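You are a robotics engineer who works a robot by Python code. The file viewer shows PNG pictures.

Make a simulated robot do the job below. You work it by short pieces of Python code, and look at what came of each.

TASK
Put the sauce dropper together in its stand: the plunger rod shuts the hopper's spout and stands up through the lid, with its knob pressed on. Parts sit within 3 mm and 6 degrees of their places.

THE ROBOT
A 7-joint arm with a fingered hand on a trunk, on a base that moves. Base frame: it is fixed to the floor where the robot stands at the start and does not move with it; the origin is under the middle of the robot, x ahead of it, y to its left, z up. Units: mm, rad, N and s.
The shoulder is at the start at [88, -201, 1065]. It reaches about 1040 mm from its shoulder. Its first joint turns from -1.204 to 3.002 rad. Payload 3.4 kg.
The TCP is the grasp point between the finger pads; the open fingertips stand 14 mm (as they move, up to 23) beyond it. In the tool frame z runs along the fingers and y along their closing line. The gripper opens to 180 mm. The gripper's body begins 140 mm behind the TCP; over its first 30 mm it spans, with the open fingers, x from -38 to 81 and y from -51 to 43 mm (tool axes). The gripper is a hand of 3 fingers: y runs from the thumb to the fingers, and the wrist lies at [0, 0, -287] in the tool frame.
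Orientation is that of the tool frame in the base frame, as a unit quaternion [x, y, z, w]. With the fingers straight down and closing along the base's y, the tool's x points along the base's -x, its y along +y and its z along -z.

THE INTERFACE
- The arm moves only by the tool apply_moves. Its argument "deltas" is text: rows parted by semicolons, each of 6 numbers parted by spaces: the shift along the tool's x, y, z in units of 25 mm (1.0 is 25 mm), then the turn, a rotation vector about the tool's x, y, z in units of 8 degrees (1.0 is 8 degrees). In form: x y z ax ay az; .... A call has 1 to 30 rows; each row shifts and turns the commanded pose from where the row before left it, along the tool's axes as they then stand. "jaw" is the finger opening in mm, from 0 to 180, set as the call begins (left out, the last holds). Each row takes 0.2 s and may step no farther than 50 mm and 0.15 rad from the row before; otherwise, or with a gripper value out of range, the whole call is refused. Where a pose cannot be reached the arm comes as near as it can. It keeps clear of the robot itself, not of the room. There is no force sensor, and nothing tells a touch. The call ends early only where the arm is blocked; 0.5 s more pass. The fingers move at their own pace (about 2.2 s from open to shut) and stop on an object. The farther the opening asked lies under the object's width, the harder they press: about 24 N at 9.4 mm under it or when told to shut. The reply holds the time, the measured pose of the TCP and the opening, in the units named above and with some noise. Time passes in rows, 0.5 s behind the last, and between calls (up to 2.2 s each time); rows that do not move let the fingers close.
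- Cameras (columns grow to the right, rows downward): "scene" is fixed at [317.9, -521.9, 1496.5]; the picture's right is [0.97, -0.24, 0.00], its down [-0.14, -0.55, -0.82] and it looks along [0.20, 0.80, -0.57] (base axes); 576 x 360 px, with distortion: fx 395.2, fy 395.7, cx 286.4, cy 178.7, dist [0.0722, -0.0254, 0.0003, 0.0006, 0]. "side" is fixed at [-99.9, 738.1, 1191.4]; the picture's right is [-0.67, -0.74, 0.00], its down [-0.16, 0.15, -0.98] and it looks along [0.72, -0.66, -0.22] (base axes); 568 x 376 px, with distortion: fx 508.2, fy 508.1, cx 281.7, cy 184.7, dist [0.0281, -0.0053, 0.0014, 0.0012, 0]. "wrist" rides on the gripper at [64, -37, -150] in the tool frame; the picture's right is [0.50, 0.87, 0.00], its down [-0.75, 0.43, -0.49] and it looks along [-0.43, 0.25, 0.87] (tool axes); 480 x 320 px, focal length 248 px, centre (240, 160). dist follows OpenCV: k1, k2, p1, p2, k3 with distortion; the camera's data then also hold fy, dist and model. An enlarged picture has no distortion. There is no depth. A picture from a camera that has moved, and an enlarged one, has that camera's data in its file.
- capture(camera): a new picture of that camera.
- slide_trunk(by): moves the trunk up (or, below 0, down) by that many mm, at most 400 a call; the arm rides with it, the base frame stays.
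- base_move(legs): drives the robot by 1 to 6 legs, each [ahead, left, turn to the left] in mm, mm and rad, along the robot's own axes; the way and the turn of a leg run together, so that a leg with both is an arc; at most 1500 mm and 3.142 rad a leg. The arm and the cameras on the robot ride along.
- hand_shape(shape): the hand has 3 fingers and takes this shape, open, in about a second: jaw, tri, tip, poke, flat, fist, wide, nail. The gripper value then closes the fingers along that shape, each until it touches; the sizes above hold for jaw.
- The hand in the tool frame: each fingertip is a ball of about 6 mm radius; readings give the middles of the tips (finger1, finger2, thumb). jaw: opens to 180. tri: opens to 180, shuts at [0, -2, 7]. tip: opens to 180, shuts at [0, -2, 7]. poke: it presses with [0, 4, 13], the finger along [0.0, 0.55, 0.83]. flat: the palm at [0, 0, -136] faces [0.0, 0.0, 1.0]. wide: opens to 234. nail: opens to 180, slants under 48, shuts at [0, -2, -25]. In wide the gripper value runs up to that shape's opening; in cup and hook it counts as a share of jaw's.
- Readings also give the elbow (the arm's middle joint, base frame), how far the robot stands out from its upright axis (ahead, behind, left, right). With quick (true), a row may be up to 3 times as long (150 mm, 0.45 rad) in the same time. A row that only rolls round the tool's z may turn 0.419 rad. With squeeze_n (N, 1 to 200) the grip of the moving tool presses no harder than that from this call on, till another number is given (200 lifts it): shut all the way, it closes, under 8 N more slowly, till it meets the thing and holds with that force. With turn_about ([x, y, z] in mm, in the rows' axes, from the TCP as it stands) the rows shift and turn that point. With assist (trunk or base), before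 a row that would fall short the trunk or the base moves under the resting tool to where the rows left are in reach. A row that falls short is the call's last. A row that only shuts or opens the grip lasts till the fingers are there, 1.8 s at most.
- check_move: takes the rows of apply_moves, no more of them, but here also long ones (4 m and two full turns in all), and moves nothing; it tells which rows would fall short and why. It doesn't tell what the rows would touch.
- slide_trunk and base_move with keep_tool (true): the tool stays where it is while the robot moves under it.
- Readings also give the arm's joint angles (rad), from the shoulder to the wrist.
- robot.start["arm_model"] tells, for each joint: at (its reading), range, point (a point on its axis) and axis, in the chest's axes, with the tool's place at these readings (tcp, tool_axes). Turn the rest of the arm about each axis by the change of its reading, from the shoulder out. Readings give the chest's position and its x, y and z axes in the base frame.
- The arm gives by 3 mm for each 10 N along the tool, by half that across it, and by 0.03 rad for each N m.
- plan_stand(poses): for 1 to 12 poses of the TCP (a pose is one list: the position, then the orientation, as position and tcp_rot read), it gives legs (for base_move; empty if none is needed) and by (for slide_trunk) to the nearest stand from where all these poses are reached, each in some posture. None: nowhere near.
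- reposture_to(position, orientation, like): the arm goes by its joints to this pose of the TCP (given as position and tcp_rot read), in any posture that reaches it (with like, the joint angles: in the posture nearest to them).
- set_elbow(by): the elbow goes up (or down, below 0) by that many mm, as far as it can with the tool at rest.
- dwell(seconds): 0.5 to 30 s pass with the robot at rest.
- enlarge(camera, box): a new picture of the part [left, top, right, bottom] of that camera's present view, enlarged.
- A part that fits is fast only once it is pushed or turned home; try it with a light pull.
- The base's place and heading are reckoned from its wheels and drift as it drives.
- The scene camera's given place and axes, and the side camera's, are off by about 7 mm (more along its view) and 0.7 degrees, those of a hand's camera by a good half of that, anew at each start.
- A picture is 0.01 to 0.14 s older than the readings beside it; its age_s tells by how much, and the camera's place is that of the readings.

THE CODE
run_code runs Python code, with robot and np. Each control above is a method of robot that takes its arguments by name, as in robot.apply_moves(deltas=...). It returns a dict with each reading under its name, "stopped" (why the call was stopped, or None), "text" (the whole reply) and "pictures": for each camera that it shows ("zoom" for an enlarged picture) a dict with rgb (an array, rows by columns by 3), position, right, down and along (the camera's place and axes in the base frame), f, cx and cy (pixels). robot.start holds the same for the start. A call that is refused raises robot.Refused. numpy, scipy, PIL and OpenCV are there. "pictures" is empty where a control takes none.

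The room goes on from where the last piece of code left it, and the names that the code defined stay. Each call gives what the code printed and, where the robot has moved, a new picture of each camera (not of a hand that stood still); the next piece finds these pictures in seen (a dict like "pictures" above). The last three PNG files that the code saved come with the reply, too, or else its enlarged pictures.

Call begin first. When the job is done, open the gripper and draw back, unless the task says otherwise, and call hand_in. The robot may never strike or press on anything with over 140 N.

Request:
begin()

```text
The code runs in /workdir/runs/start0.
clock: 0.0
position: [225.4, 284.3, 1127.4]
tcp_rot: [0.0, 1.0, 0.001, -0.001]
opening: 179.8
shape: jaw
fingertips: [[82.7, 47.5, 7.4], [-83.2, 47.7, 7.2], [0.5, -96.3, 7.2]]
joint angles: [2.454, -0.412, -1.1, 1.213, -1.052, 1.906, -2.854]
elbow: [352.6, -22.9, 1284.1]
trunk travel left (down, up): [-175.0, 367.0]
robot x, y, heading: [0.6, -0.9, -0.004]
stands out: [437.0, 255.0, 353.0, 278.0]
chest position: [72.7, 0.3, 1068.5]
chest axes: [[0.9723, 0.0, -0.2335], [0.0, 1.0, -0.0001], [0.2335, 0.0001, 0.9723]]
at 0 s; pictures: scene, wrist, side
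```

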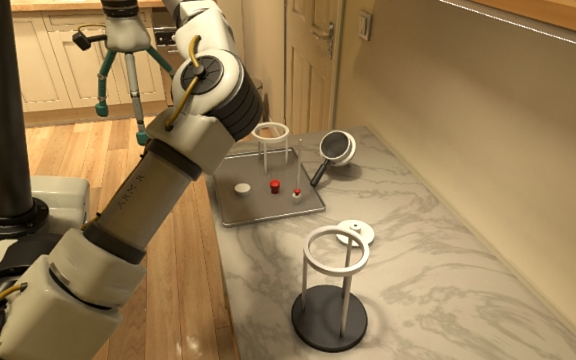

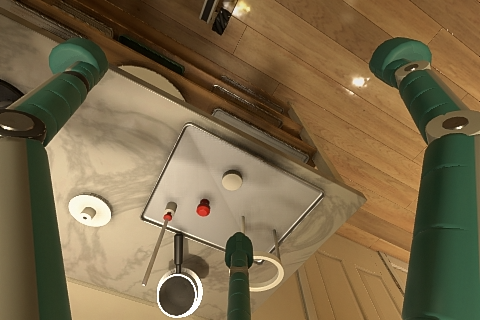

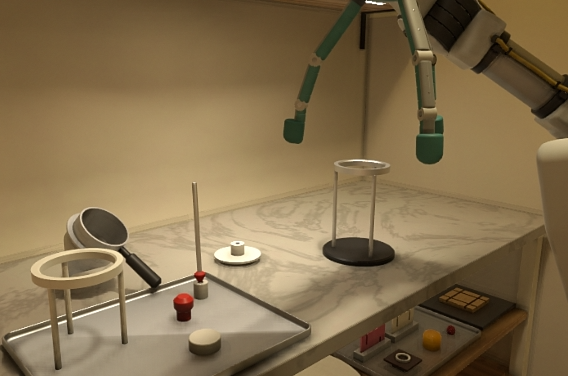

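```python
from PIL import Image
import json
print(robot.start.keys())
for k,v in robot.start['pictures'].items():
    print(k,{a:b for a,b in v.items() if a!='rgb'})
print(robot.start['arm_model'])
Z={}
def zoom(cam,box,name=None):
    r=robot.enlarge(camera=cam,box=box)
    p=r['pictures']['zoom']
    if name:
        Z[name]=p
        Image.fromarray(p['rgb']).save(name+'.png')
    return p
p=zoom('side',[0,170,280,376],'s1')
print({a:b for a,b in p.items() if a!='rgb'},p['rgb'].shape)
p=zoom('scene',[205,110,385,250],'c1')
p=zoom('wrist',[50,160,300,320],'w1')
```

```text
dict_keys(['stopped', 'text', 'clock', 'position', 'tcp_rot', 'opening', 'shape', 'fingertips', 'joint angles', 'elbow', 'trunk travel left (down, up)', 'robot x, y, heading', 'stands out', 'chest position', 'chest axes', 'pictures', 'arm_model'])
scene {'position': array([ 317.9, -521.9, 1496.5]), 'right': array([ 0.9709, -0.2395,  0.    ]), 'down': array([-0.1356, -0.5498, -0.8242]), 'along': array([ 0.1974,  0.8002, -0.5663]), 'f': 395.2, 'cx': 286.4, 'cy': 178.7, 'fy': 395.7, 'dist': array([ 0.0722, -0.0254,  0.0003,  0.0006,  0.    ]), 'model': 'radial', 'age_s': 0.086}
wrist {'position': array([ 161.5,  248.1, 1275.8]), 'right': array([-0.4991,  0.8665,  0.0011]), 'down': array([0.7557, 0.4346, 0.4899]), 'along': array([ 0.4241,  0.2454, -0.8718]), 'f': 248.0, 'cx': 240.0, 'cy': 160.0, 'age_s': 0.042}
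side {'position': array([ -99.9,  738.1, 1191.4]), 'right': array([-0.6723, -0.7403,  0.    ]), 'down': array([-0.1601,  0.1454, -0.9763]), 'along': array([ 0.7228, -0.6564, -0.2162]), 'f': 508.2, 'cx': 281.7, 'cy': 184.7, 'fy': 508.1, 'dist': array([ 0.0281, -0.0053,  0.0014,  0.0012,  0.    ]), 'model': 'radial', 'age_s': 0.093}
{'at': [2.45411, -0.41225, -1.10043, 1.21335, -1.05174, 1.90677, -2.85344], 'range': [[-1.15192, 2.96706], [-0.40143, 2.56563], [-2.56563, 2.56563], [0.03491, 2.51327], [-2.86234, 2.86234], [-2.00713, 2.00713], [-3.00197, 3.00197]], 'point': [[16.2, -126.1, -0.1], [16.2, -201.1, -0.1], [83.0, -154.8, 81.9], [220.4, -20.7, 273.5], [205.9, 85.1, 324.1], [62.4, 284.9, 371.3], [75.3, 284.9, 317.8]], 'axis': [[0.0, -1.0, -0.0001], [0.7751, 0.0001, -0.6318], [0.5789, 0.4006, 0.7102], [-0.5762, -0.4153, 0.7039], [-0.338, 0.9052, 0.2575], [-0.932, -0.2838, -0.2256], [0.2352, 0.0001, -0.9719]], 'slides': [False, False, False, False, False, False, False], 'tcp': [130.0, 284.9, 92.1], 'tool_axes': [[-0.9719, 0.0004, -0.2352], [0.0004, 1.0, 0.0002], [0.2352, 0.0001, -0.9719]]}
{'position': array([ -99.9,  738.1, 1191.4]), 'right': array([-0.6723, -0.7403,  0.    ]), 'down': array([-0.1601,  0.1454, -0.9763]), 'along': array([ 0.7228, -0.6564, -0.2162]), 'f': 932.7, 'cx': 532.5, 'cy': 27.1, 'age_s': 0.093} (377, 568, 3)
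at 0 s; pictures: s1.png, c1.png, w1.png
```

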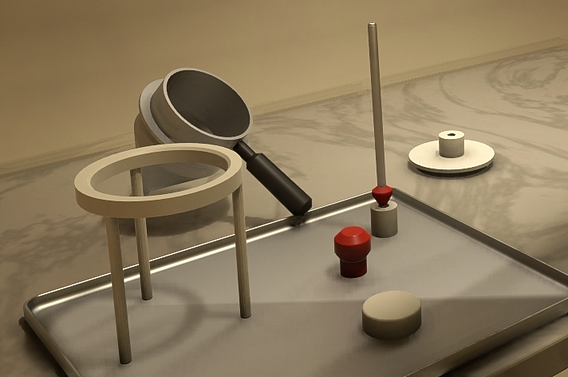

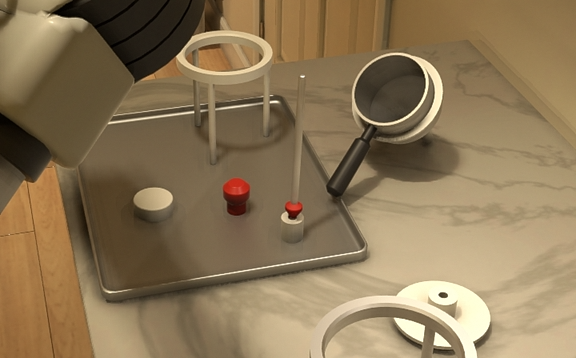

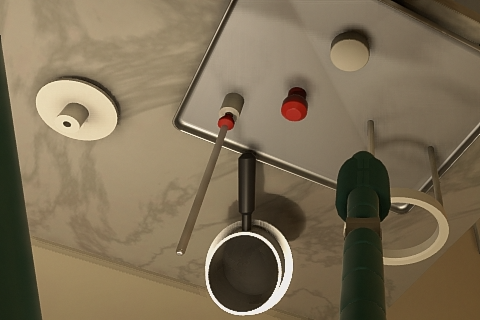

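```python
p=zoom('side',[50,195,180,300],'s2')
p=zoom('scene',[300,120,375,195],'c2')
p=zoom('side',[305,145,425,275],'s3')
```

```text
at 0 s; pictures: s2.png, c2.png, s3.png
```

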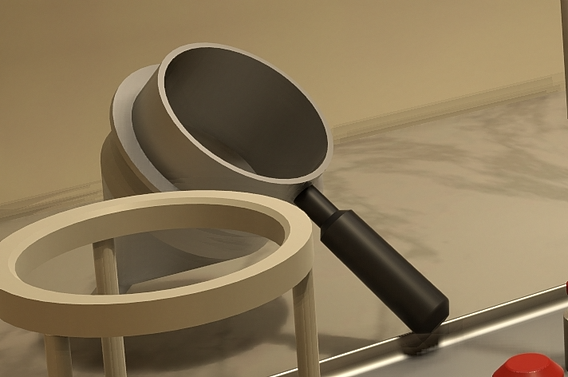

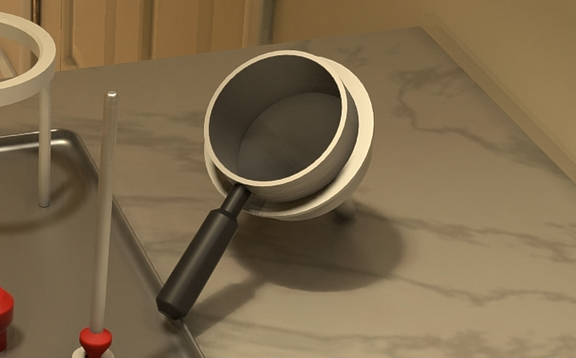

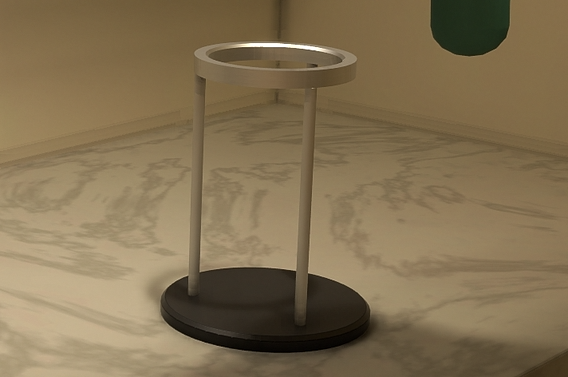

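```python
p=zoom('side',[160,260,240,330],'s4')
p=zoom('scene',[280,210,390,360],'c3')
p=zoom('side',[200,225,280,275],'s5')
```

```text
at 0 s; pictures: s4.png, c3.png, s5.png
```

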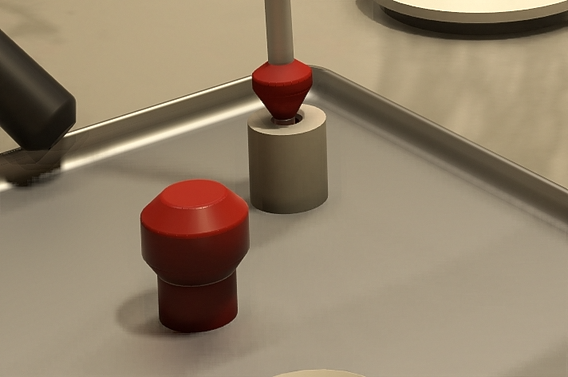

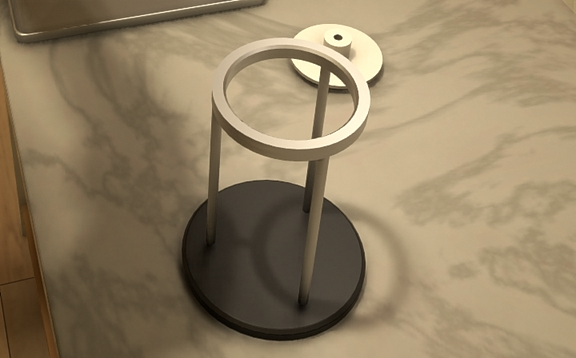

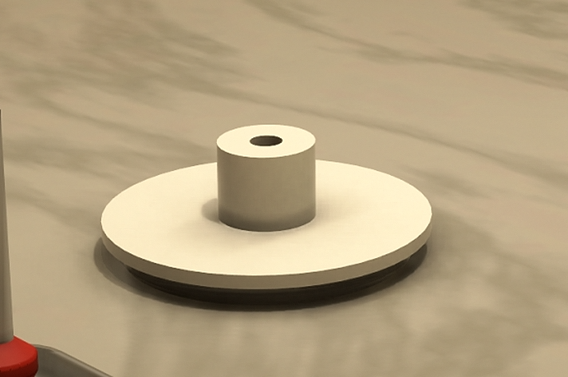

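```python
import cv2
from scipy.spatial.transform import Rotation as Rot
from scipy.optimize import least_squares
np.set_printoptions(precision=1,suppress=True,linewidth=160)
def camR(p): return np.array([p['right'],p['down'],p['along']],float)
def ray(p,u,v):
    if 'dist' in p and p['dist'] is not None:
        K=np.array([[p['f'],0,p['cx']],[0,p.get('fy',p['f']),p['cy']],[0,0,1]])
        x,y=cv2.undistortPoints(np.array([[[u,v]]],float),K,np.array(p['dist'],float))[0,0]
    else:
        x=(u-p['cx'])/p['f'];y=(v-p['cy'])/p.get('fy',p['f'])
    d=camR(p).T@np.array([x,y,1.]);return np.array(p['position'],float),d/np.linalg.norm(d)
def proj(p,X):
    X=np.atleast_2d(np.array(X,float))
    c=(X-np.array(p['position']))@camR(p).T
    x=c[:,0]/c[:,2];y=c[:,1]/c[:,2]
    if 'dist' in p and p['dist'] is not None:
        k1,k2,p1,p2,k3=p['dist'];r2=x*x+y*y;s=1+k1*r2+k2*r2**2+k3*r2**3
        x,y=x*s+2*p1*x*y+p2*(r2+2*x*x),y*s+p1*(r2+2*y*y)+2*p2*x*y
    return np.stack([p['f']*x+p['cx'],p.get('fy',p['f'])*y+p['cy']],1)
def tri(*obs):
    A=np.zeros((3,3));b=np.zeros(3);rs=[]
    for p,u,v in obs:
        o,d=ray(p,u,v);M=np.eye(3)-np.outer(d,d);A+=M;b+=M@o;rs.append((o,M))
    X=np.linalg.solve(A,b)
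    return X,np.array([np.linalg.norm(M@(X-o)) for o,M in rs])
def onz(p,u,v,z):
    o,d=ray(p,u,v);return o+d*(z-o[2])/d[2]
print('rod top',tri((Z['s1'],372,24),(Z['c1'],302.5,76),(Z['w1'],179.5,253)))
print('rod top',tri((Z['s1'],372,24),(Z['c1'],302.5,76)))
print('knob top',tri((Z['s1'],351.5,231),(Z['c1'],236,185),(Z['w1'],293.5,112)))
print('lid top',tri((Z['s1'],451.5,134),(Z['c1'],443,295),(Z['w1'],67,124)))
print('hopper mouth',tri((Z['s1'],208,104),(Z['c1'],390,90),(Z['w1'],243,274)))
print('handle tip',tri((Z['s1'],303,208),(Z['c1'],335,191),(Z['w1'],247,157)))
print('stand ring',tri((Z['s3'],276,55),(Z['c3'],291,92)))
print('stand base',tri((Z['s3'],265,302),(Z['c3'],274,256)))
print('rack ring',tri((Z['s1'],159,171),(Z['c1'],224,53)))
print('puck',tri((Z['s1'],391,305),(Z['c1'],153,199),(Z['w1'],350,54)))
print('rod cone',tri((Z['s1'],382,194),(Z['c1'],294,208),(Z['w1'],226,121)))
```

```text
rod top (array([ 565.5,  308.1, 1021. ]), array([8.5, 6.5, 8.5]))
rod top (array([ 562.9,  317.2, 1019.3]), array([4.1, 4.1]))
knob top (array([511.5, 366.7, 863.8]), array([10.9,  8.6,  8.3]))
lid top (array([663.2, 149.2, 858.4]), array([10.7,  6.9,  8.3]))
hopper mouth (array([695.6, 402.5, 938.2]), array([8.9, 8.2, 9.4]))
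handle tip (array([619.9, 353. , 846.2]), array([9.7, 7.7, 8.7]))
stand ring (array([ 526.5,  -52.9, 1008.9]), array([6.2, 6.2]))
stand base (array([526.9, -55.8, 828.1]), array([9.3, 9.3]))
rack ring (array([525.6, 517.2, 948.9]), array([5.3, 5.3]))
puck (array([423. , 389.3, 843.5]), array([10.3,  8.9,  7.8]))
rod cone (array([559.8, 306.3, 865.7]), array([10.2,  7.4,  8.9]))
at 0 s; pictures: none, as the robot has not moved
```

```python
p=zoom('side',[190,0,470,185],'s6')
p=zoom('scene',[340,0,576,150],'c4')
p=zoom('scene',[40,0,240,160],'c5')
S0=robot.start['pictures']
print(onz(S0['scene'],365,125,820),onz(S0['scene'],576,325,820),onz(S0['scene'],240,350,820),onz(S0['scene'],215,230,820))
print(onz(S0['side'],365,182,820),onz(S0['side'],0,268,820),onz(S0['side'],545,215,820),onz(S0['side'],300,362,820))
```

```text
[924.6 708.1 820. ] [ 974.8 -179.9  820. ] [337.7 -85.  820. ] [323.  254.7 820. ]
[ 980.3 -632.1  820. ] [957.9 514.7 820. ] [ 400.  -657.4  820. ] [330.4 315.1 820. ]
at 0 s; pictures: s6.png, c4.png, c5.png
```

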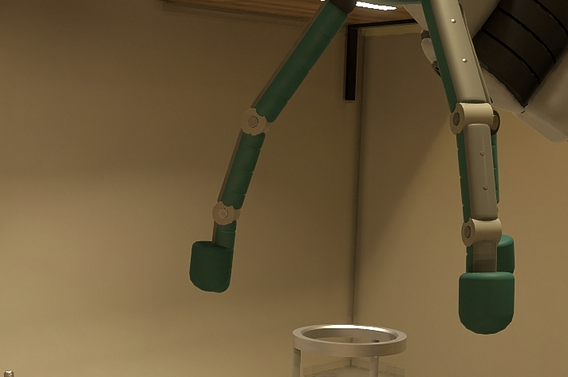

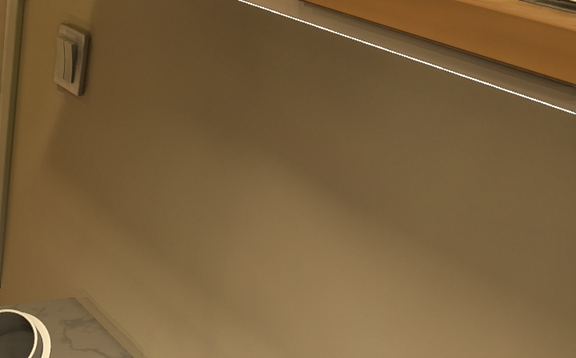

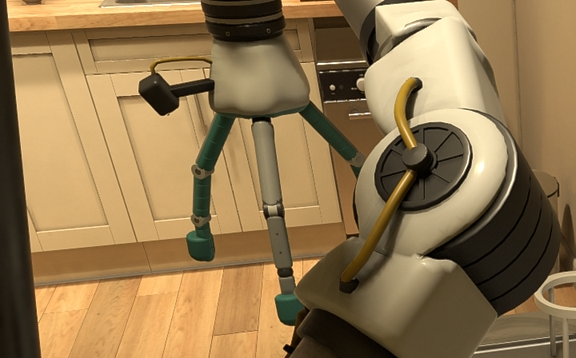

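```python
def onx(p,u,v,x):
    o,d=ray(p,u,v);return o+d*(x-o[0])/d[0]
print('bracket',onx(Z['s6'],350,28,965),onx(Z['s6'],350,100,965),'shelf back',onx(Z['s6'],165,2,965))
for z in (1340,1370,1400):
    print(z,onz(Z['c4'],305,2,z),onz(Z['c4'],575,84,z),onz(Z['c4'],240,0,z),onz(Z['c4'],575,112,z))
ST={'last':robot.start}
def upd(r):
    ST['last']=r
    return r
def cur():
    r=ST['last'];return np.array(r['position'],float),Rot.from_quat(r['tcp_rot'])
def show(r=None):
    r=r or ST['last']
    print('pos',r['position'],'rot',r['tcp_rot'],'open',r['opening'],'stopped',r['stopped'])
    print('  q',r['joint angles'],'elbow',r['elbow'],'trunk',r['trunk travel left (down, up)'],'base',r['robot x, y, heading'])
def mkrows(P0,R0,P1,R1,step=30.,astep=0.12,n=None):
    P0=np.array(P0,float);P1=np.array(P1,float)
    rv=(R0.inv()*R1).as_rotvec()
    if n is None: n=max(1,int(np.ceil(max(np.linalg.norm(P1-P0)/step,np.linalg.norm(rv)/astep))))
    rows=[]
    for i in range(n):
        Ri=R0*Rot.from_rotvec(rv*i/n)
        d=Ri.inv().apply((P1-P0)/n)
        rows.append(np.r_[d/25,rv/n/np.radians(8)])
    return rows
def fmt(rows): return '; '.join(' '.join('%.5f'%x for x in r) for r in rows)
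def Rdown(yaw=0):  # yaw deg about base z
    return Rot.from_euler('z',yaw,degrees=True)*Rot.from_quat([0,1,0,0])
CMD={'P':cur()[0],'R':cur()[1]}
def sync():
    CMD['P'],CMD['R']=cur()
def go(P=None,R=None,step=30.,astep=0.12,quiet=False,**kw):
    P=CMD['P'] if P is None else np.array(P,float);R=CMD['R'] if R is None else R
    rows=mkrows(CMD['P'],CMD['R'],P,R,step,astep)
    for i in range(0,len(rows),30):
        r=upd(robot.apply_moves(deltas=fmt(rows[i:i+30]),**kw))
        if r['stopped']:
            print('STOPPED',r['stopped']);sync();show();return r
    CMD['P']=P.copy();CMD['R']=R
    p,q=cur()
    if not quiet:
        show();print('  err',p-P,np.degrees((q*R.inv()).as_rotvec()).round(2).tolist())
    return r
def chk(P,R=None,P0=None,R0=None):
    R=CMD['R'] if R is None else R
    rows=mkrows(CMD['P'],CMD['R'],P,R,45,0.14)
    if len(rows)>30: rows=mkrows(CMD['P'],CMD['R'],P,R,n=30)
    print(robot.check_move(deltas=fmt(rows))['text'])
chk([480,280,1130],Rdown(0))
chk([527,-55,1260],Rdown(0))
```

```text
bracket [ 965.  -568.2 1368.9] [ 965.  -574.  1262.1] shelf back [ 965.  -191.3 1374. ]
1340 [ 850.5  208.2 1340. ] [ 863.1  -47.6 1340. ] [ 803.5  228.2 1340. ] [ 816.6  -94.8 1340. ]
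1370 [ 748.4   68.2 1370. ] [ 758.6 -138.6 1370. ] [ 710.5   84.4 1370. ] [ 721.  -176.7 1370. ]
1400 [ 646.3  -71.7 1400. ] [ 654.1 -229.5 1400. ] [ 617.4  -59.4 1400. ] [ 625.4 -258.6 1400. ]
would fall short: row 2, 3, 4, 5, 6 (row 2: joint 2, 6, 7 at its end (1 is at the shoulder); short by 8.0 mm and 0.0 rad; another posture of the arm reaches the last pose; with assist the robot looks for a place from which the rows are in reach)
fingertips at the last pose, as now bent (base frame): [[395.0, 329.0, 1123.0], [561.0, 329.0, 1123.0], [478.0, 185.0, 1124.0]]
would fall short: row 4, 5, 6, 7, 8, 9, 10, 11 (row 4: joint 6, 7 at its end (1 is at the shoulder); short by 23.0 mm and 0.0 rad; another posture of the arm reaches the last pose; with assist the robot looks for a place from which the rows are in reach)
fingertips at the last pose, as now bent (base frame): [[442.0, -6.0, 1254.0], [608.0, -6.0, 1254.0], [525.0, -150.0, 1254.0]]
at 0 s; pictures: scene, wrist, side
```

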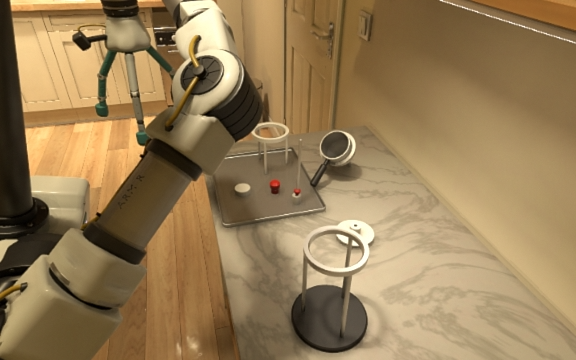

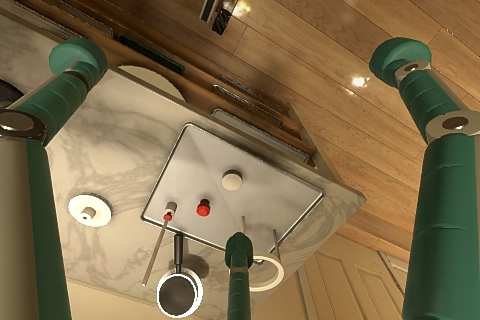

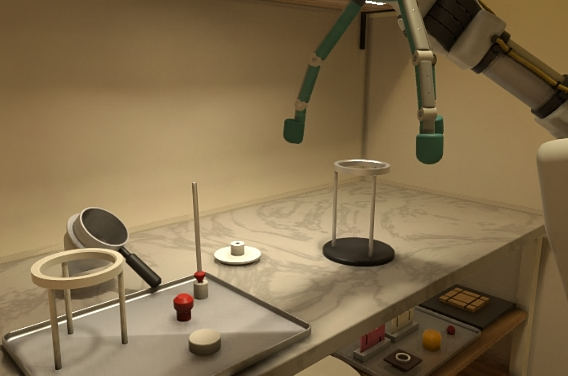

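```python
AM=robot.start['arm_model']
Q0=np.array(AM['at']);RNG=np.array(AM['range']);PT=np.array(AM['point']);AX=np.array(AM['axis']);AX/=np.linalg.norm(AX,axis=1)[:,None]
TCP0=np.array(AM['tcp']);TA0=np.array(AM['tool_axes']).T
def rotm(a,t):
    K=np.array([[0,-a[2],a[1]],[a[2],0,-a[0]],[-a[1],a[0],0]]);return np.eye(3)+np.sin(t)*K+(1-np.cos(t))*K@K
def chest(r=None):
    r=r or ST['last'];return np.array(r['chest position'],float),np.array(r['chest axes'],float).T
def fk(q,ch=None,full=False):
    cp,cR=ch or chest()
    R=cR.copy();t=cp.copy();pts=[];axs=[]
    for i in range(7):
        pts.append(R@PT[i]+t);axs.append(R@AX[i])
        Ri=rotm(AX[i],q[i]-Q0[i]);t=t+R@(PT[i]-Ri@PT[i]);R=R@Ri
    if full: return R@TCP0+t,R@TA0,np.array(pts),np.array(axs)
    return R@TCP0+t,R@TA0
def ik(P,R,q0,ch=None,it=100,center=0.0):
    q=np.array(q0,float);Rm=R.as_matrix();P=np.array(P,float)
    mid=RNG.mean(1);half=(RNG[:,1]-RNG[:,0])/2
    for k in range(it):
        p,M,pts,axs=fk(q,ch,True)
        e=np.r_[(P-p)/300,Rot.from_matrix(Rm@M.T).as_rotvec()]
        J=np.vstack([np.cross(axs,p-pts).T/300,axs.T])
        Jp=J.T@np.linalg.inv(J@J.T+1e-4*np.eye(6))
        dq=Jp@e
        if center and k<it-10:
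            s=(q-mid)/half
            dq+=(np.eye(7)-Jp@J)@(-center*s**5/half)
        elif np.linalg.norm(e)<1e-4: break
        m=np.abs(dq).max()
        if m>0.3: dq*=0.3/m
        q=np.clip(q+dq,RNG[:,0],RNG[:,1])
    p,M,pts,axs=fk(q,ch,True)
    err=np.linalg.norm(np.r_[(P-p)/300,Rot.from_matrix(Rm@M.T).as_rotvec()])
    marg=np.minimum(q-RNG[:,0],RNG[:,1]-q)
    return q,err,marg,pts
print(fk(ST['last']['joint angles'],full=True))
r=upd(robot.slide_trunk(by=250,keep_tool=True));print(r['text'])
print(fk(ST['last']['joint angles'],full=True))
```

```text
(array([ 220.7,  285.5, 1127.9]), array([[-1.,  0.,  0.],
       [ 0.,  1.,  0.],
       [-0.,  0., -1.]]), array([[  88.4, -125.8, 1064.6],
       [  88.4, -200.8, 1064.6],
       [ 172.5, -154.5, 1128.8],
       [ 350.9,  -20.5, 1283. ],
       [ 348.7,   85.3, 1335.6],
       [ 220.3,  285.1, 1415.1],
       [ 220.3,  285.2, 1360.1]]), array([[-0. , -1. ,  0. ],
       [ 0.6,  0. , -0.8],
       [ 0.7,  0.4,  0.6],
       [-0.4, -0.4,  0.8],
       [-0.3,  0.9,  0.3],
       [-1. , -0.3, -0. ],
       [ 0. ,  0. , -1. ]]))
clock: 4.2
position: [224.7, 285.0, 1126.2]
tcp_rot: [0.0, 1.0, 0.001, -0.001]
opening: 179.8
shape: jaw
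fingertips: [[82.7, 47.5, 7.4], [-83.2, 47.7, 7.2], [0.5, -96.3, 7.2]]
joint angles: [1.878, -0.335, -1.529, 1.532, -1.286, 1.525, -2.845]
elbow: [359.6, -45.0, 1423.1]
trunk travel left (down, up): [-425.0, 117.0]
robot x, y, heading: [0.6, -0.9, -0.004]
stands out: [439.0, 255.0, 345.0, 276.0]
chest position: [5.7, -1.0, 1316.3]
chest axes: [[0.9999, 0.0, -0.0115], [0.0, 1.0, 0.0], [0.0115, 0.0, 0.9999]]
(array([ 221.2,  284.2, 1126.8]), array([[-1.,  0., -0.],
       [ 0.,  1., -0.],
       [ 0., -0., -1.]]), array([[  21.9, -127.1, 1316. ],
       [  21.9, -202.1, 1316. ],
       [ 126.1, -164.1, 1348.2],
       [ 358.6,  -45.3, 1421.4],
       [ 355. ,   72.8, 1425.2],
       [ 221.2,  284.2, 1414.1],
       [ 221.1,  284.2, 1359.1]]), array([[-0. , -1. , -0. ],
       [ 0.3,  0. , -1. ],
       [ 0.9,  0.3,  0.3],
       [-0.3, -0. ,  1. ],
       [-0.3,  1. , -0. ],
       [-1. , -0.3,  0. ],
       [-0. , -0. , -1. ]]))
at 4 s; pictures: scene, wrist, side
```

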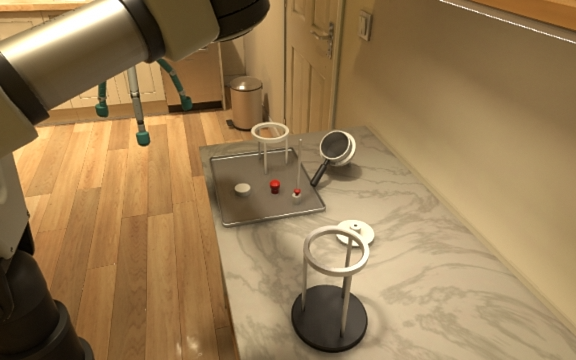

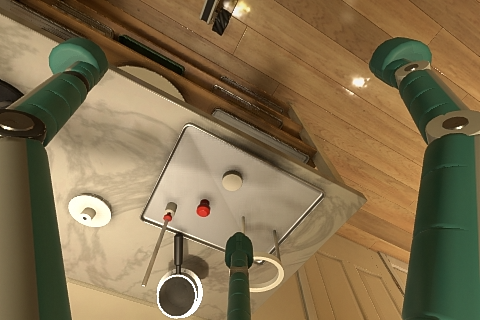

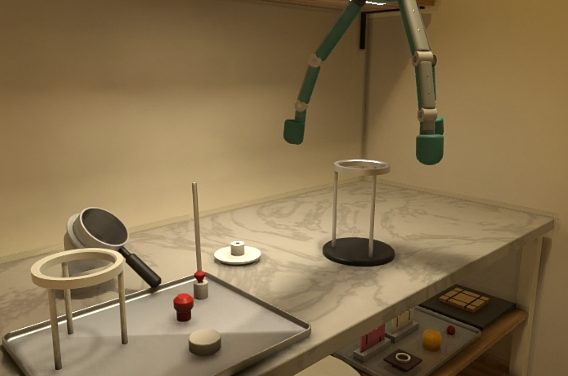

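```python
np.set_printoptions(precision=2,suppress=True,linewidth=160)
r=upd(robot.base_move(legs=[[0,170,0]]));print(r['text']);sync()
q=ST['last']['joint angles']
for P,yaw in [([480,280,1130],0),([480,280,1130],30),([480,280,1130],-30),([527,-55,1260],0),([527,-55,1260],-40),([527,-55,1260],40),([663,149,850],0),([511,367,850],0),([562,310,1000],0)]:
    qq,e,m,pts=ik(P,Rdown(yaw),q,center=0.3)
    print(P,yaw,qq,round(e,4),m.min().round(2),pts[3])
```

```text
clock: 6.7
position: [226.9, 433.4, 1131.0]
tcp_rot: [0.001, 1.0, 0.007, -0.001]
opening: 179.8
shape: jaw
fingertips: [[82.7, 47.5, 7.4], [-83.2, 47.7, 7.2], [0.5, -96.3, 7.2]]
joint angles: [1.88, -0.339, -1.529, 1.525, -1.285, 1.525, -2.848]
elbow: [362.7, 124.1, 1422.4]
trunk travel left (down, up): [-422.0, 120.0]
robot x, y, heading: [-0.2, 164.2, 0.001]
stands out: [438.0, 269.0, 325.0, 299.0]
chest position: [7.0, 143.6, 1316.9]
chest axes: [[0.9999, -0.0007, -0.0116], [0.0009, 0.9999, 0.017], [0.0115, -0.017, 0.9998]]
[480, 280, 1130] 0 [ 1.67  0.1  -1.44  1.35 -1.51  1.75 -3.  ] 0.4467 0.0 [ 406.97  -63.51 1353.62]
[480, 280, 1130] 30 [ 1.66  0.09 -1.41  1.35 -1.54  1.76 -3.  ] 0.9693 0.0 [ 407.56  -62.54 1347.73]
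[480, 280, 1130] -30 [ 1.84  0.1  -1.67  1.36 -1.31  1.57 -2.95] 0.0 0.05 [ 396.86  -67.16 1409.27]
[527, -55, 1260] 0 [ 1.78  0.73 -1.25  1.43 -1.47  2.01 -3.  ] 0.9699 0.0 [ 321.36 -293.37 1379.88]
[527, -55, 1260] -40 [ 1.86  0.75 -1.38  1.44 -1.41  1.98 -3.  ] 0.2715 0.0 [ 311.78 -298.71 1399.95]
[527, -55, 1260] 40 [ 1.75  0.71 -1.21  1.38 -1.48  2.01 -3.  ] 1.6874 0.0 [ 328.33 -286.25 1372.77]
[663, 149, 850] 0 [ 1.37  0.13 -1.73  0.71 -1.58  1.31 -3.  ] 1.1077 0.0 [ 399.7   -73.62 1229.85]
[511, 367, 850] 0 [ 1.38 -0.19 -1.82  0.88 -1.6   1.3  -3.  ] 0.6108 0.0 [ 386.19   46.76 1233.58]
[562, 310, 1000] 0 [ 1.56 -0.04 -1.64  0.98 -1.56  1.52 -3.  ] 0.6878 0.0 [ 406.21  -10.64 1305.2 ]
at 7 s; pictures: scene, wrist, side
```

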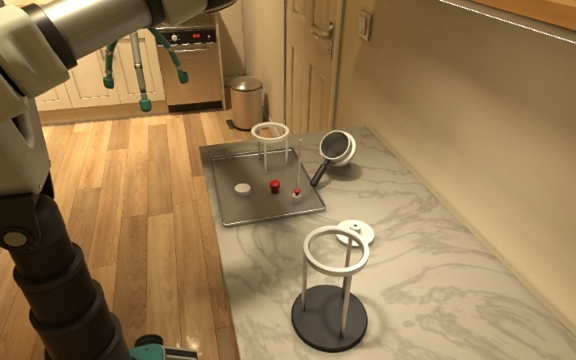

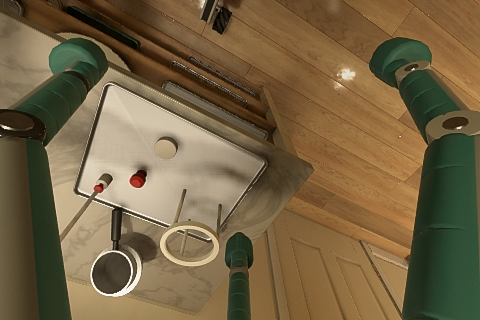

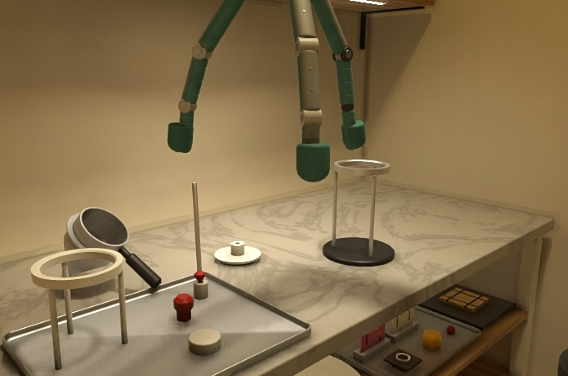

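```python
r=upd(robot.dwell(seconds=2));print(r['text']);sync()
q=ST['last']['joint angles']
for P in [[480,280,1130],[527,-55,1260],[527,-55,1100],[663,149,850],[511,367,850],[562,310,1000]]:
  for yaw in (-60,-90,-150):
    qq,e,m,pts=ik(P,Rdown(yaw),q,center=0.3)
    print(P,yaw,qq,round(e,4),m.min().round(2),pts[3])
```

```text
clock: 8.7
position: [226.4, 464.7, 1123.7]
tcp_rot: [0.0, 1.0, -0.006, -0.002]
opening: 179.8
shape: jaw
fingertips: [[82.7, 47.5, 7.4], [-83.2, 47.7, 7.2], [0.5, -96.3, 7.2]]
joint angles: [1.88, -0.342, -1.531, 1.525, -1.285, 1.527, -2.847]
elbow: [359.8, 130.3, 1421.7]
trunk travel left (down, up): [-422.0, 120.0]
robot x, y, heading: [-0.2, 167.7, -0.003]
stands out: [437.0, 268.0, 360.0, 265.0]
chest position: [7.0, 179.8, 1316.0]
chest axes: [[0.9999, -0.0006, -0.0113], [0.0005, 1.0, -0.009], [0.0114, 0.0089, 0.9999]]
[480, 280, 1130] -60 [ 1.88  0.2  -1.73  1.45 -1.26  1.51 -2.45] 0.0 0.5 [ 390.27  -65.48 1428.58]
[480, 280, 1130] -90 [ 1.91  0.2  -1.76  1.45 -1.23  1.48 -1.93] 0.0 0.52 [ 387.5   -64.39 1437.74]
[480, 280, 1130] -150 [ 1.93  0.19 -1.79  1.45 -1.21  1.47 -0.89] 0.0 0.54 [ 385.93  -63.71 1442.66]
[527, -55, 1260] -60 [ 2.06  0.84 -1.7   1.45 -1.27  1.83 -3.  ] 0.03 0.0 [ 273.36 -285.45 1446.79]
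[527, -55, 1260] -90 [ 2.15  0.83 -1.83  1.46 -1.21  1.77 -2.53] 0.0 0.23 [ 265.35 -283.66 1464.51]
[527, -55, 1260] -150 [ 2.18  0.83 -1.88  1.46 -1.18  1.75 -1.49] 0.0 0.26 [ 262.07 -282.48 1471.79]
[527, -55, 1100] -60 [ 1.8   0.92 -1.71  1.62 -1.43  1.6  -2.97] 0.0 0.03 [ 275.73 -308.05 1372.87]
[527, -55, 1100] -90 [ 1.83  0.92 -1.75  1.62 -1.41  1.58 -2.45] 0.0 0.43 [ 274.9  -307.49 1379.2 ]
[527, -55, 1100] -150 [ 1.85  0.92 -1.78  1.62 -1.4   1.57 -1.41] 0.0 0.44 [ 274.3  -307.01 1383.71]
[663, 149, 850] -60 [ 1.36  0.2  -1.68  0.77 -1.61  1.31 -3.  ] 0.0777 0.0 [ 396.46  -68.83 1231.34]
[663, 149, 850] -90 [ 1.35  0.2  -1.66  0.77 -1.62  1.31 -2.56] 0.0 0.45 [ 395.97  -69.04 1229.35]
[663, 149, 850] -150 [ 1.35  0.2  -1.66  0.77 -1.62  1.31 -1.51] 0.0 0.61 [ 395.92  -69.05 1229.13]
[511, 367, 850] -60 [ 1.35 -0.09 -1.72  1.01 -1.69  1.33 -2.54] 0.0 0.32 [ 392.71   42.06 1225.54]
[511, 367, 850] -90 [ 1.34 -0.08 -1.71  1.01 -1.71  1.34 -2.02] 0.0 0.32 [ 392.2    41.63 1223.24]
[511, 367, 850] -150 [ 1.34 -0.08 -1.7   1.01 -1.71  1.34 -0.97] 0.0 0.32 [ 392.01   41.43 1222.35]
[562, 310, 1000] -60 [ 1.61  0.05 -1.72  1.09 -1.47  1.45 -2.64] 0.0 0.36 [ 408.95  -10.   1326.43]
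[562, 310, 1000] -90 [ 1.62  0.05 -1.74  1.09 -1.45  1.44 -2.12] 0.0 0.45 [ 408.86   -9.55 1329.55]
[562, 310, 1000] -150 [ 1.63  0.05 -1.75  1.09 -1.44  1.43 -1.07] 0.0 0.45 [ 408.77   -9.25 1331.79]
at 9 s; pictures: scene, wrist, side
```

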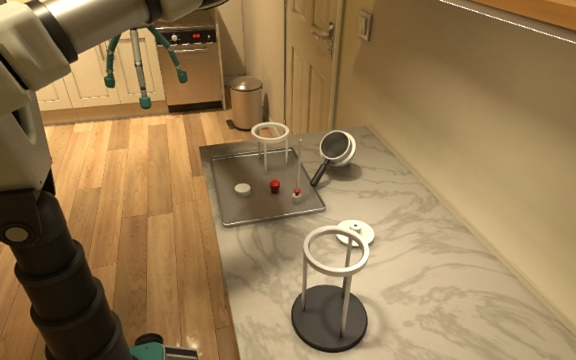

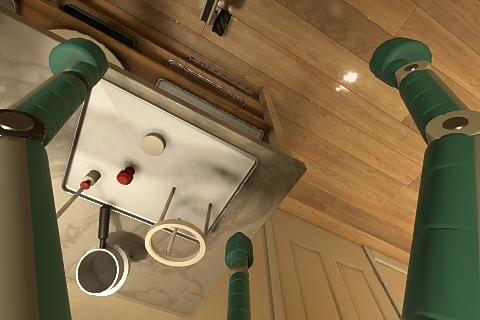

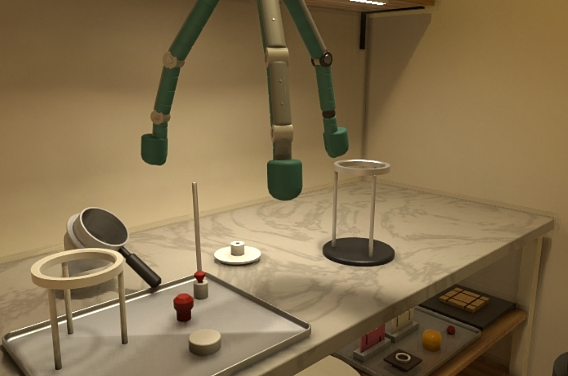

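```python
for i in range(10):
    r=upd(robot.dwell(seconds=0.5 if i<6 else 3));print(r['clock'],r['position'],r['chest position'],r['robot x, y, heading'])
```

```text
9.2 [227.0, 430.5, 1130.9] [7.0, 145.9, 1315.2] [-1.1, 159.2, -0.002]
9.7 [225.3, 459.0, 1124.4] [7.8, 181.0, 1315.8] [3.5, 165.3, 0.002]
10.2 [226.7, 446.2, 1127.8] [6.8, 156.1, 1315.3] [0.1, 164.2, -0.006]
10.7 [226.8, 443.2, 1128.2] [7.3, 164.3, 1316.7] [-0.5, 164.6, -0.005]
11.2 [224.6, 458.4, 1124.8] [6.0, 173.8, 1316.1] [-0.5, 166.1, 0.001]
11.7 [226.7, 438.1, 1129.3] [6.7, 153.8, 1316.2] [1.5, 164.4, -0.004]
14.7 [226.3, 448.7, 1125.8] [6.8, 166.2, 1316.1] [1.1, 164.6, 0.005]
17.7 [226.8, 448.2, 1127.8] [7.6, 164.8, 1315.9] [1.1, 164.4, 0.005]
20.7 [226.8, 448.2, 1127.8] [7.6, 164.8, 1315.9] [1.1, 164.3, 0.005]
23.7 [226.8, 448.2, 1127.8] [7.6, 164.8, 1315.9] [1.1, 164.3, 0.005]
at 24 s; pictures: scene, wrist, side
```

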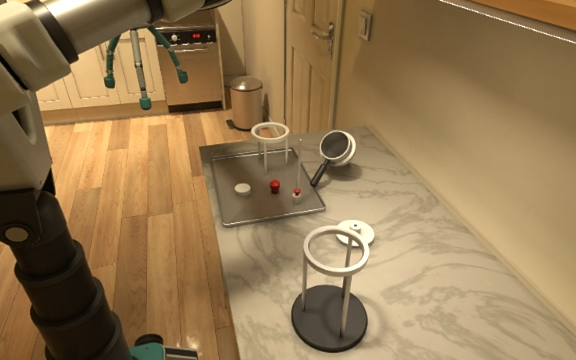

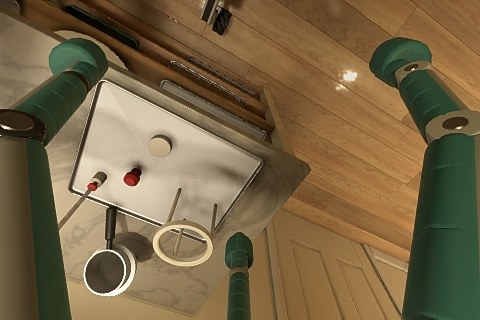

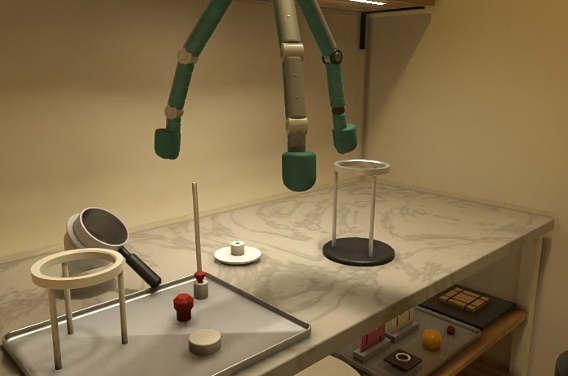

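```python
def mkrows(P0,R0,P1,R1,step=25.,astep=0.1,n=None,smooth=True):
    P0=np.array(P0,float);P1=np.array(P1,float)
    rv=(R0.inv()*R1).as_rotvec()
    m=max(np.linalg.norm(P1-P0)/step,np.linalg.norm(rv)/astep)
    if n is None: n=max(1,int(np.ceil(m*(1.57 if smooth else 1))))
    s=np.arange(n+1)/n
    if smooth: s=(1-np.cos(np.pi*s))/2
    rows=[]
    for i in range(n):
        Ri=R0*Rot.from_rotvec(rv*s[i]);ds=s[i+1]-s[i]
        rows.append(np.r_[Ri.inv().apply((P1-P0)*ds)/25,rv*ds/np.radians(8)])
    return rows
def chk(P,R=None):
    R=CMD['R'] if R is None else R
    rows=mkrows(CMD['P'],CMD['R'],P,R,n=12,smooth=False)
    print(robot.check_move(deltas=fmt(rows))['text'])
V={}
def snap(name,cam='wrist',save=True):
    r=robot.capture(camera=cam);p=r['pictures'][cam];
    if 'position' in r: upd(r)
    p['tcp']=np.array(ST['last']['position']);p['quat']=np.array(ST['last']['tcp_rot']);p['cam']=cam
    V[name]=p
    if save: Image.fromarray(p['rgb']).save(name+'.png')
    return p
def zoom(cam,box,name=None,save=True):
    r=robot.enlarge(camera=cam,box=[int(round(b)) for b in box])
    p=r['pictures']['zoom'];p['cam']=cam
    p['tcp']=np.array(ST['last']['position']);p['quat']=np.array(ST['last']['tcp_rot'])
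    if name:
        Z[name]=p
        if save: Image.fromarray(p['rgb']).save(name+'.png')
    return p
sync()
p=snap('v0',save=False)
go([500,380,1130],Rdown(-50),step=30,astep=0.12)
r=upd(robot.dwell(seconds=2));show()
p=snap('v1',save=False)
print({a:b for a,b in p.items() if a!='rgb'})
```

```text
pos [497.9, 381.4, 1130.6] rot [0.421, 0.907, 0.0, -0.001] open 179.8 stopped None
  q [1.829, -0.117, -1.67, 1.073, -1.293, 1.578, -2.662] elbow [390.7, 40.6, 1407.7] trunk [-422.0, 120.0] base [1.2, 164.3, 0.005]
  err [-2.1  1.4  0.6] [0.05, 0.1, 0.2]
pos [497.8, 381.5, 1130.7] rot [0.421, 0.907, 0.0, -0.001] open 179.8 stopped None
  q [1.829, -0.117, -1.67, 1.073, -1.293, 1.578, -2.662] elbow [390.7, 40.6, 1407.7] trunk [-422.0, 120.0] base [1.1, 164.3, 0.005]
{'position': array([ 429.9,  406.4, 1280.9]), 'right': array([ 0.34,  0.94, -0.  ]), 'down': array([ 0.82, -0.3 ,  0.49]), 'along': array([ 0.46, -0.17, -0.87]), 'f': 248.0, 'cx': 240.0, 'cy': 160.0, 'age_s': 0.043, 'tcp': array([ 497.8,  381.5, 1130.7]), 'quat': array([ 0.42,  0.91,  0.  , -0.  ]), 'cam': 'wrist'}
at 30 s; pictures: scene, wrist, side
```

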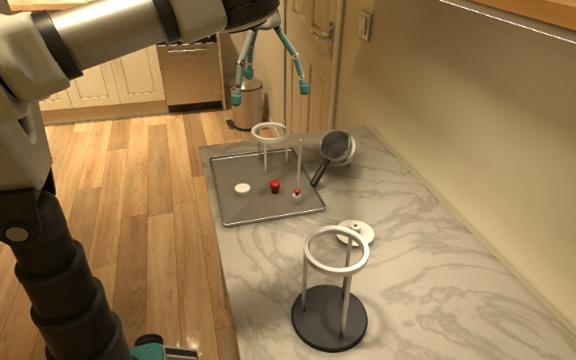

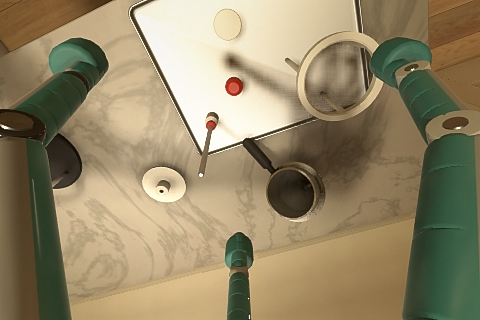

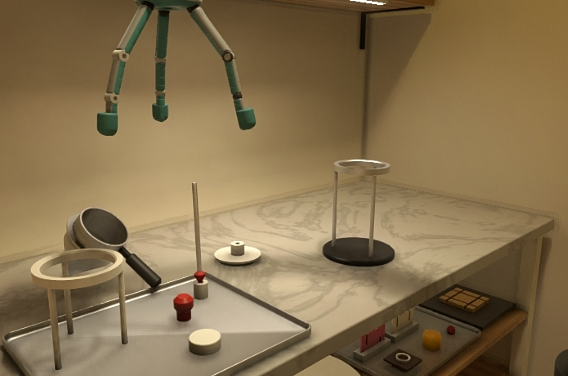

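```python
LM={'rod':([565,308,1021],18),'knob':([511,367,855],30),'lid':([663,149,840],60),'hop':([690,400,915],90),'stand':([527,-55,1009],65),'rack':([526,517,949],70),'puck':([423,389,840],35)}
SZ={'wrist':(480,320),'scene':(576,360),'side':(568,376)}
def zoomat(cam,X,rad,name=None,save=True,base=None,minw=None):
    p=base if base is not None else (snap('_tmp',cam,save=False) if cam=='wrist' else S0[cam])
    c=(np.array(X)-p['position'])@camR(p).T
    if c[2]<20: return None
    u,v=proj(p,X)[0];W,H=SZ[cam]
    if not(0<u<W and 0<v<H): return None
    h=max(p['f']*rad/c[2],H/12);w=h*W/H
    h=min(h,H/2);w=min(w,W/2)
    u=np.clip(u,w,W-w);v=np.clip(v,h,H-h)
    return zoom(cam,[u-w,v-h,u+w,v+h],name,save)
def survey(tag,cam='wrist',keys=None):
    b=snap(tag,cam,save=False)
    got=[]
    for k,(X,rad) in LM.items():
        if keys and k not in keys: continue
        p=zoomat(cam,X,rad+8,tag+'_'+k,False,b)
        if p is not None: got.append(tag+'_'+k)
    return got
def sheet(names,fn,cols=3,w=480):
    ims=[]
    for n in names:
        im=(Z[n]['rgb'] if isinstance(n,str) else n).copy()
        im=cv2.resize(im,(w,int(w*2/3)),interpolation=cv2.INTER_AREA)
        if isinstance(n,str): cv2.putText(im,n,(4,14),0,0.5,(0,255,255),1)
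        ims.append(im)
    while len(ims)%cols: ims.append(np.zeros_like(ims[0]))
    Image.fromarray(np.vstack([np.hstack(ims[i:i+cols]) for i in range(0,len(ims),cols)])).save(fn)
g=survey('A');g2=survey('SC','scene');g3=survey('SI','side')
sheet(g,'a.png');sheet(g2,'b.png');sheet(g3,'c.png')
```

```text
at 30 s; pictures: a.png, b.png, c.png
```

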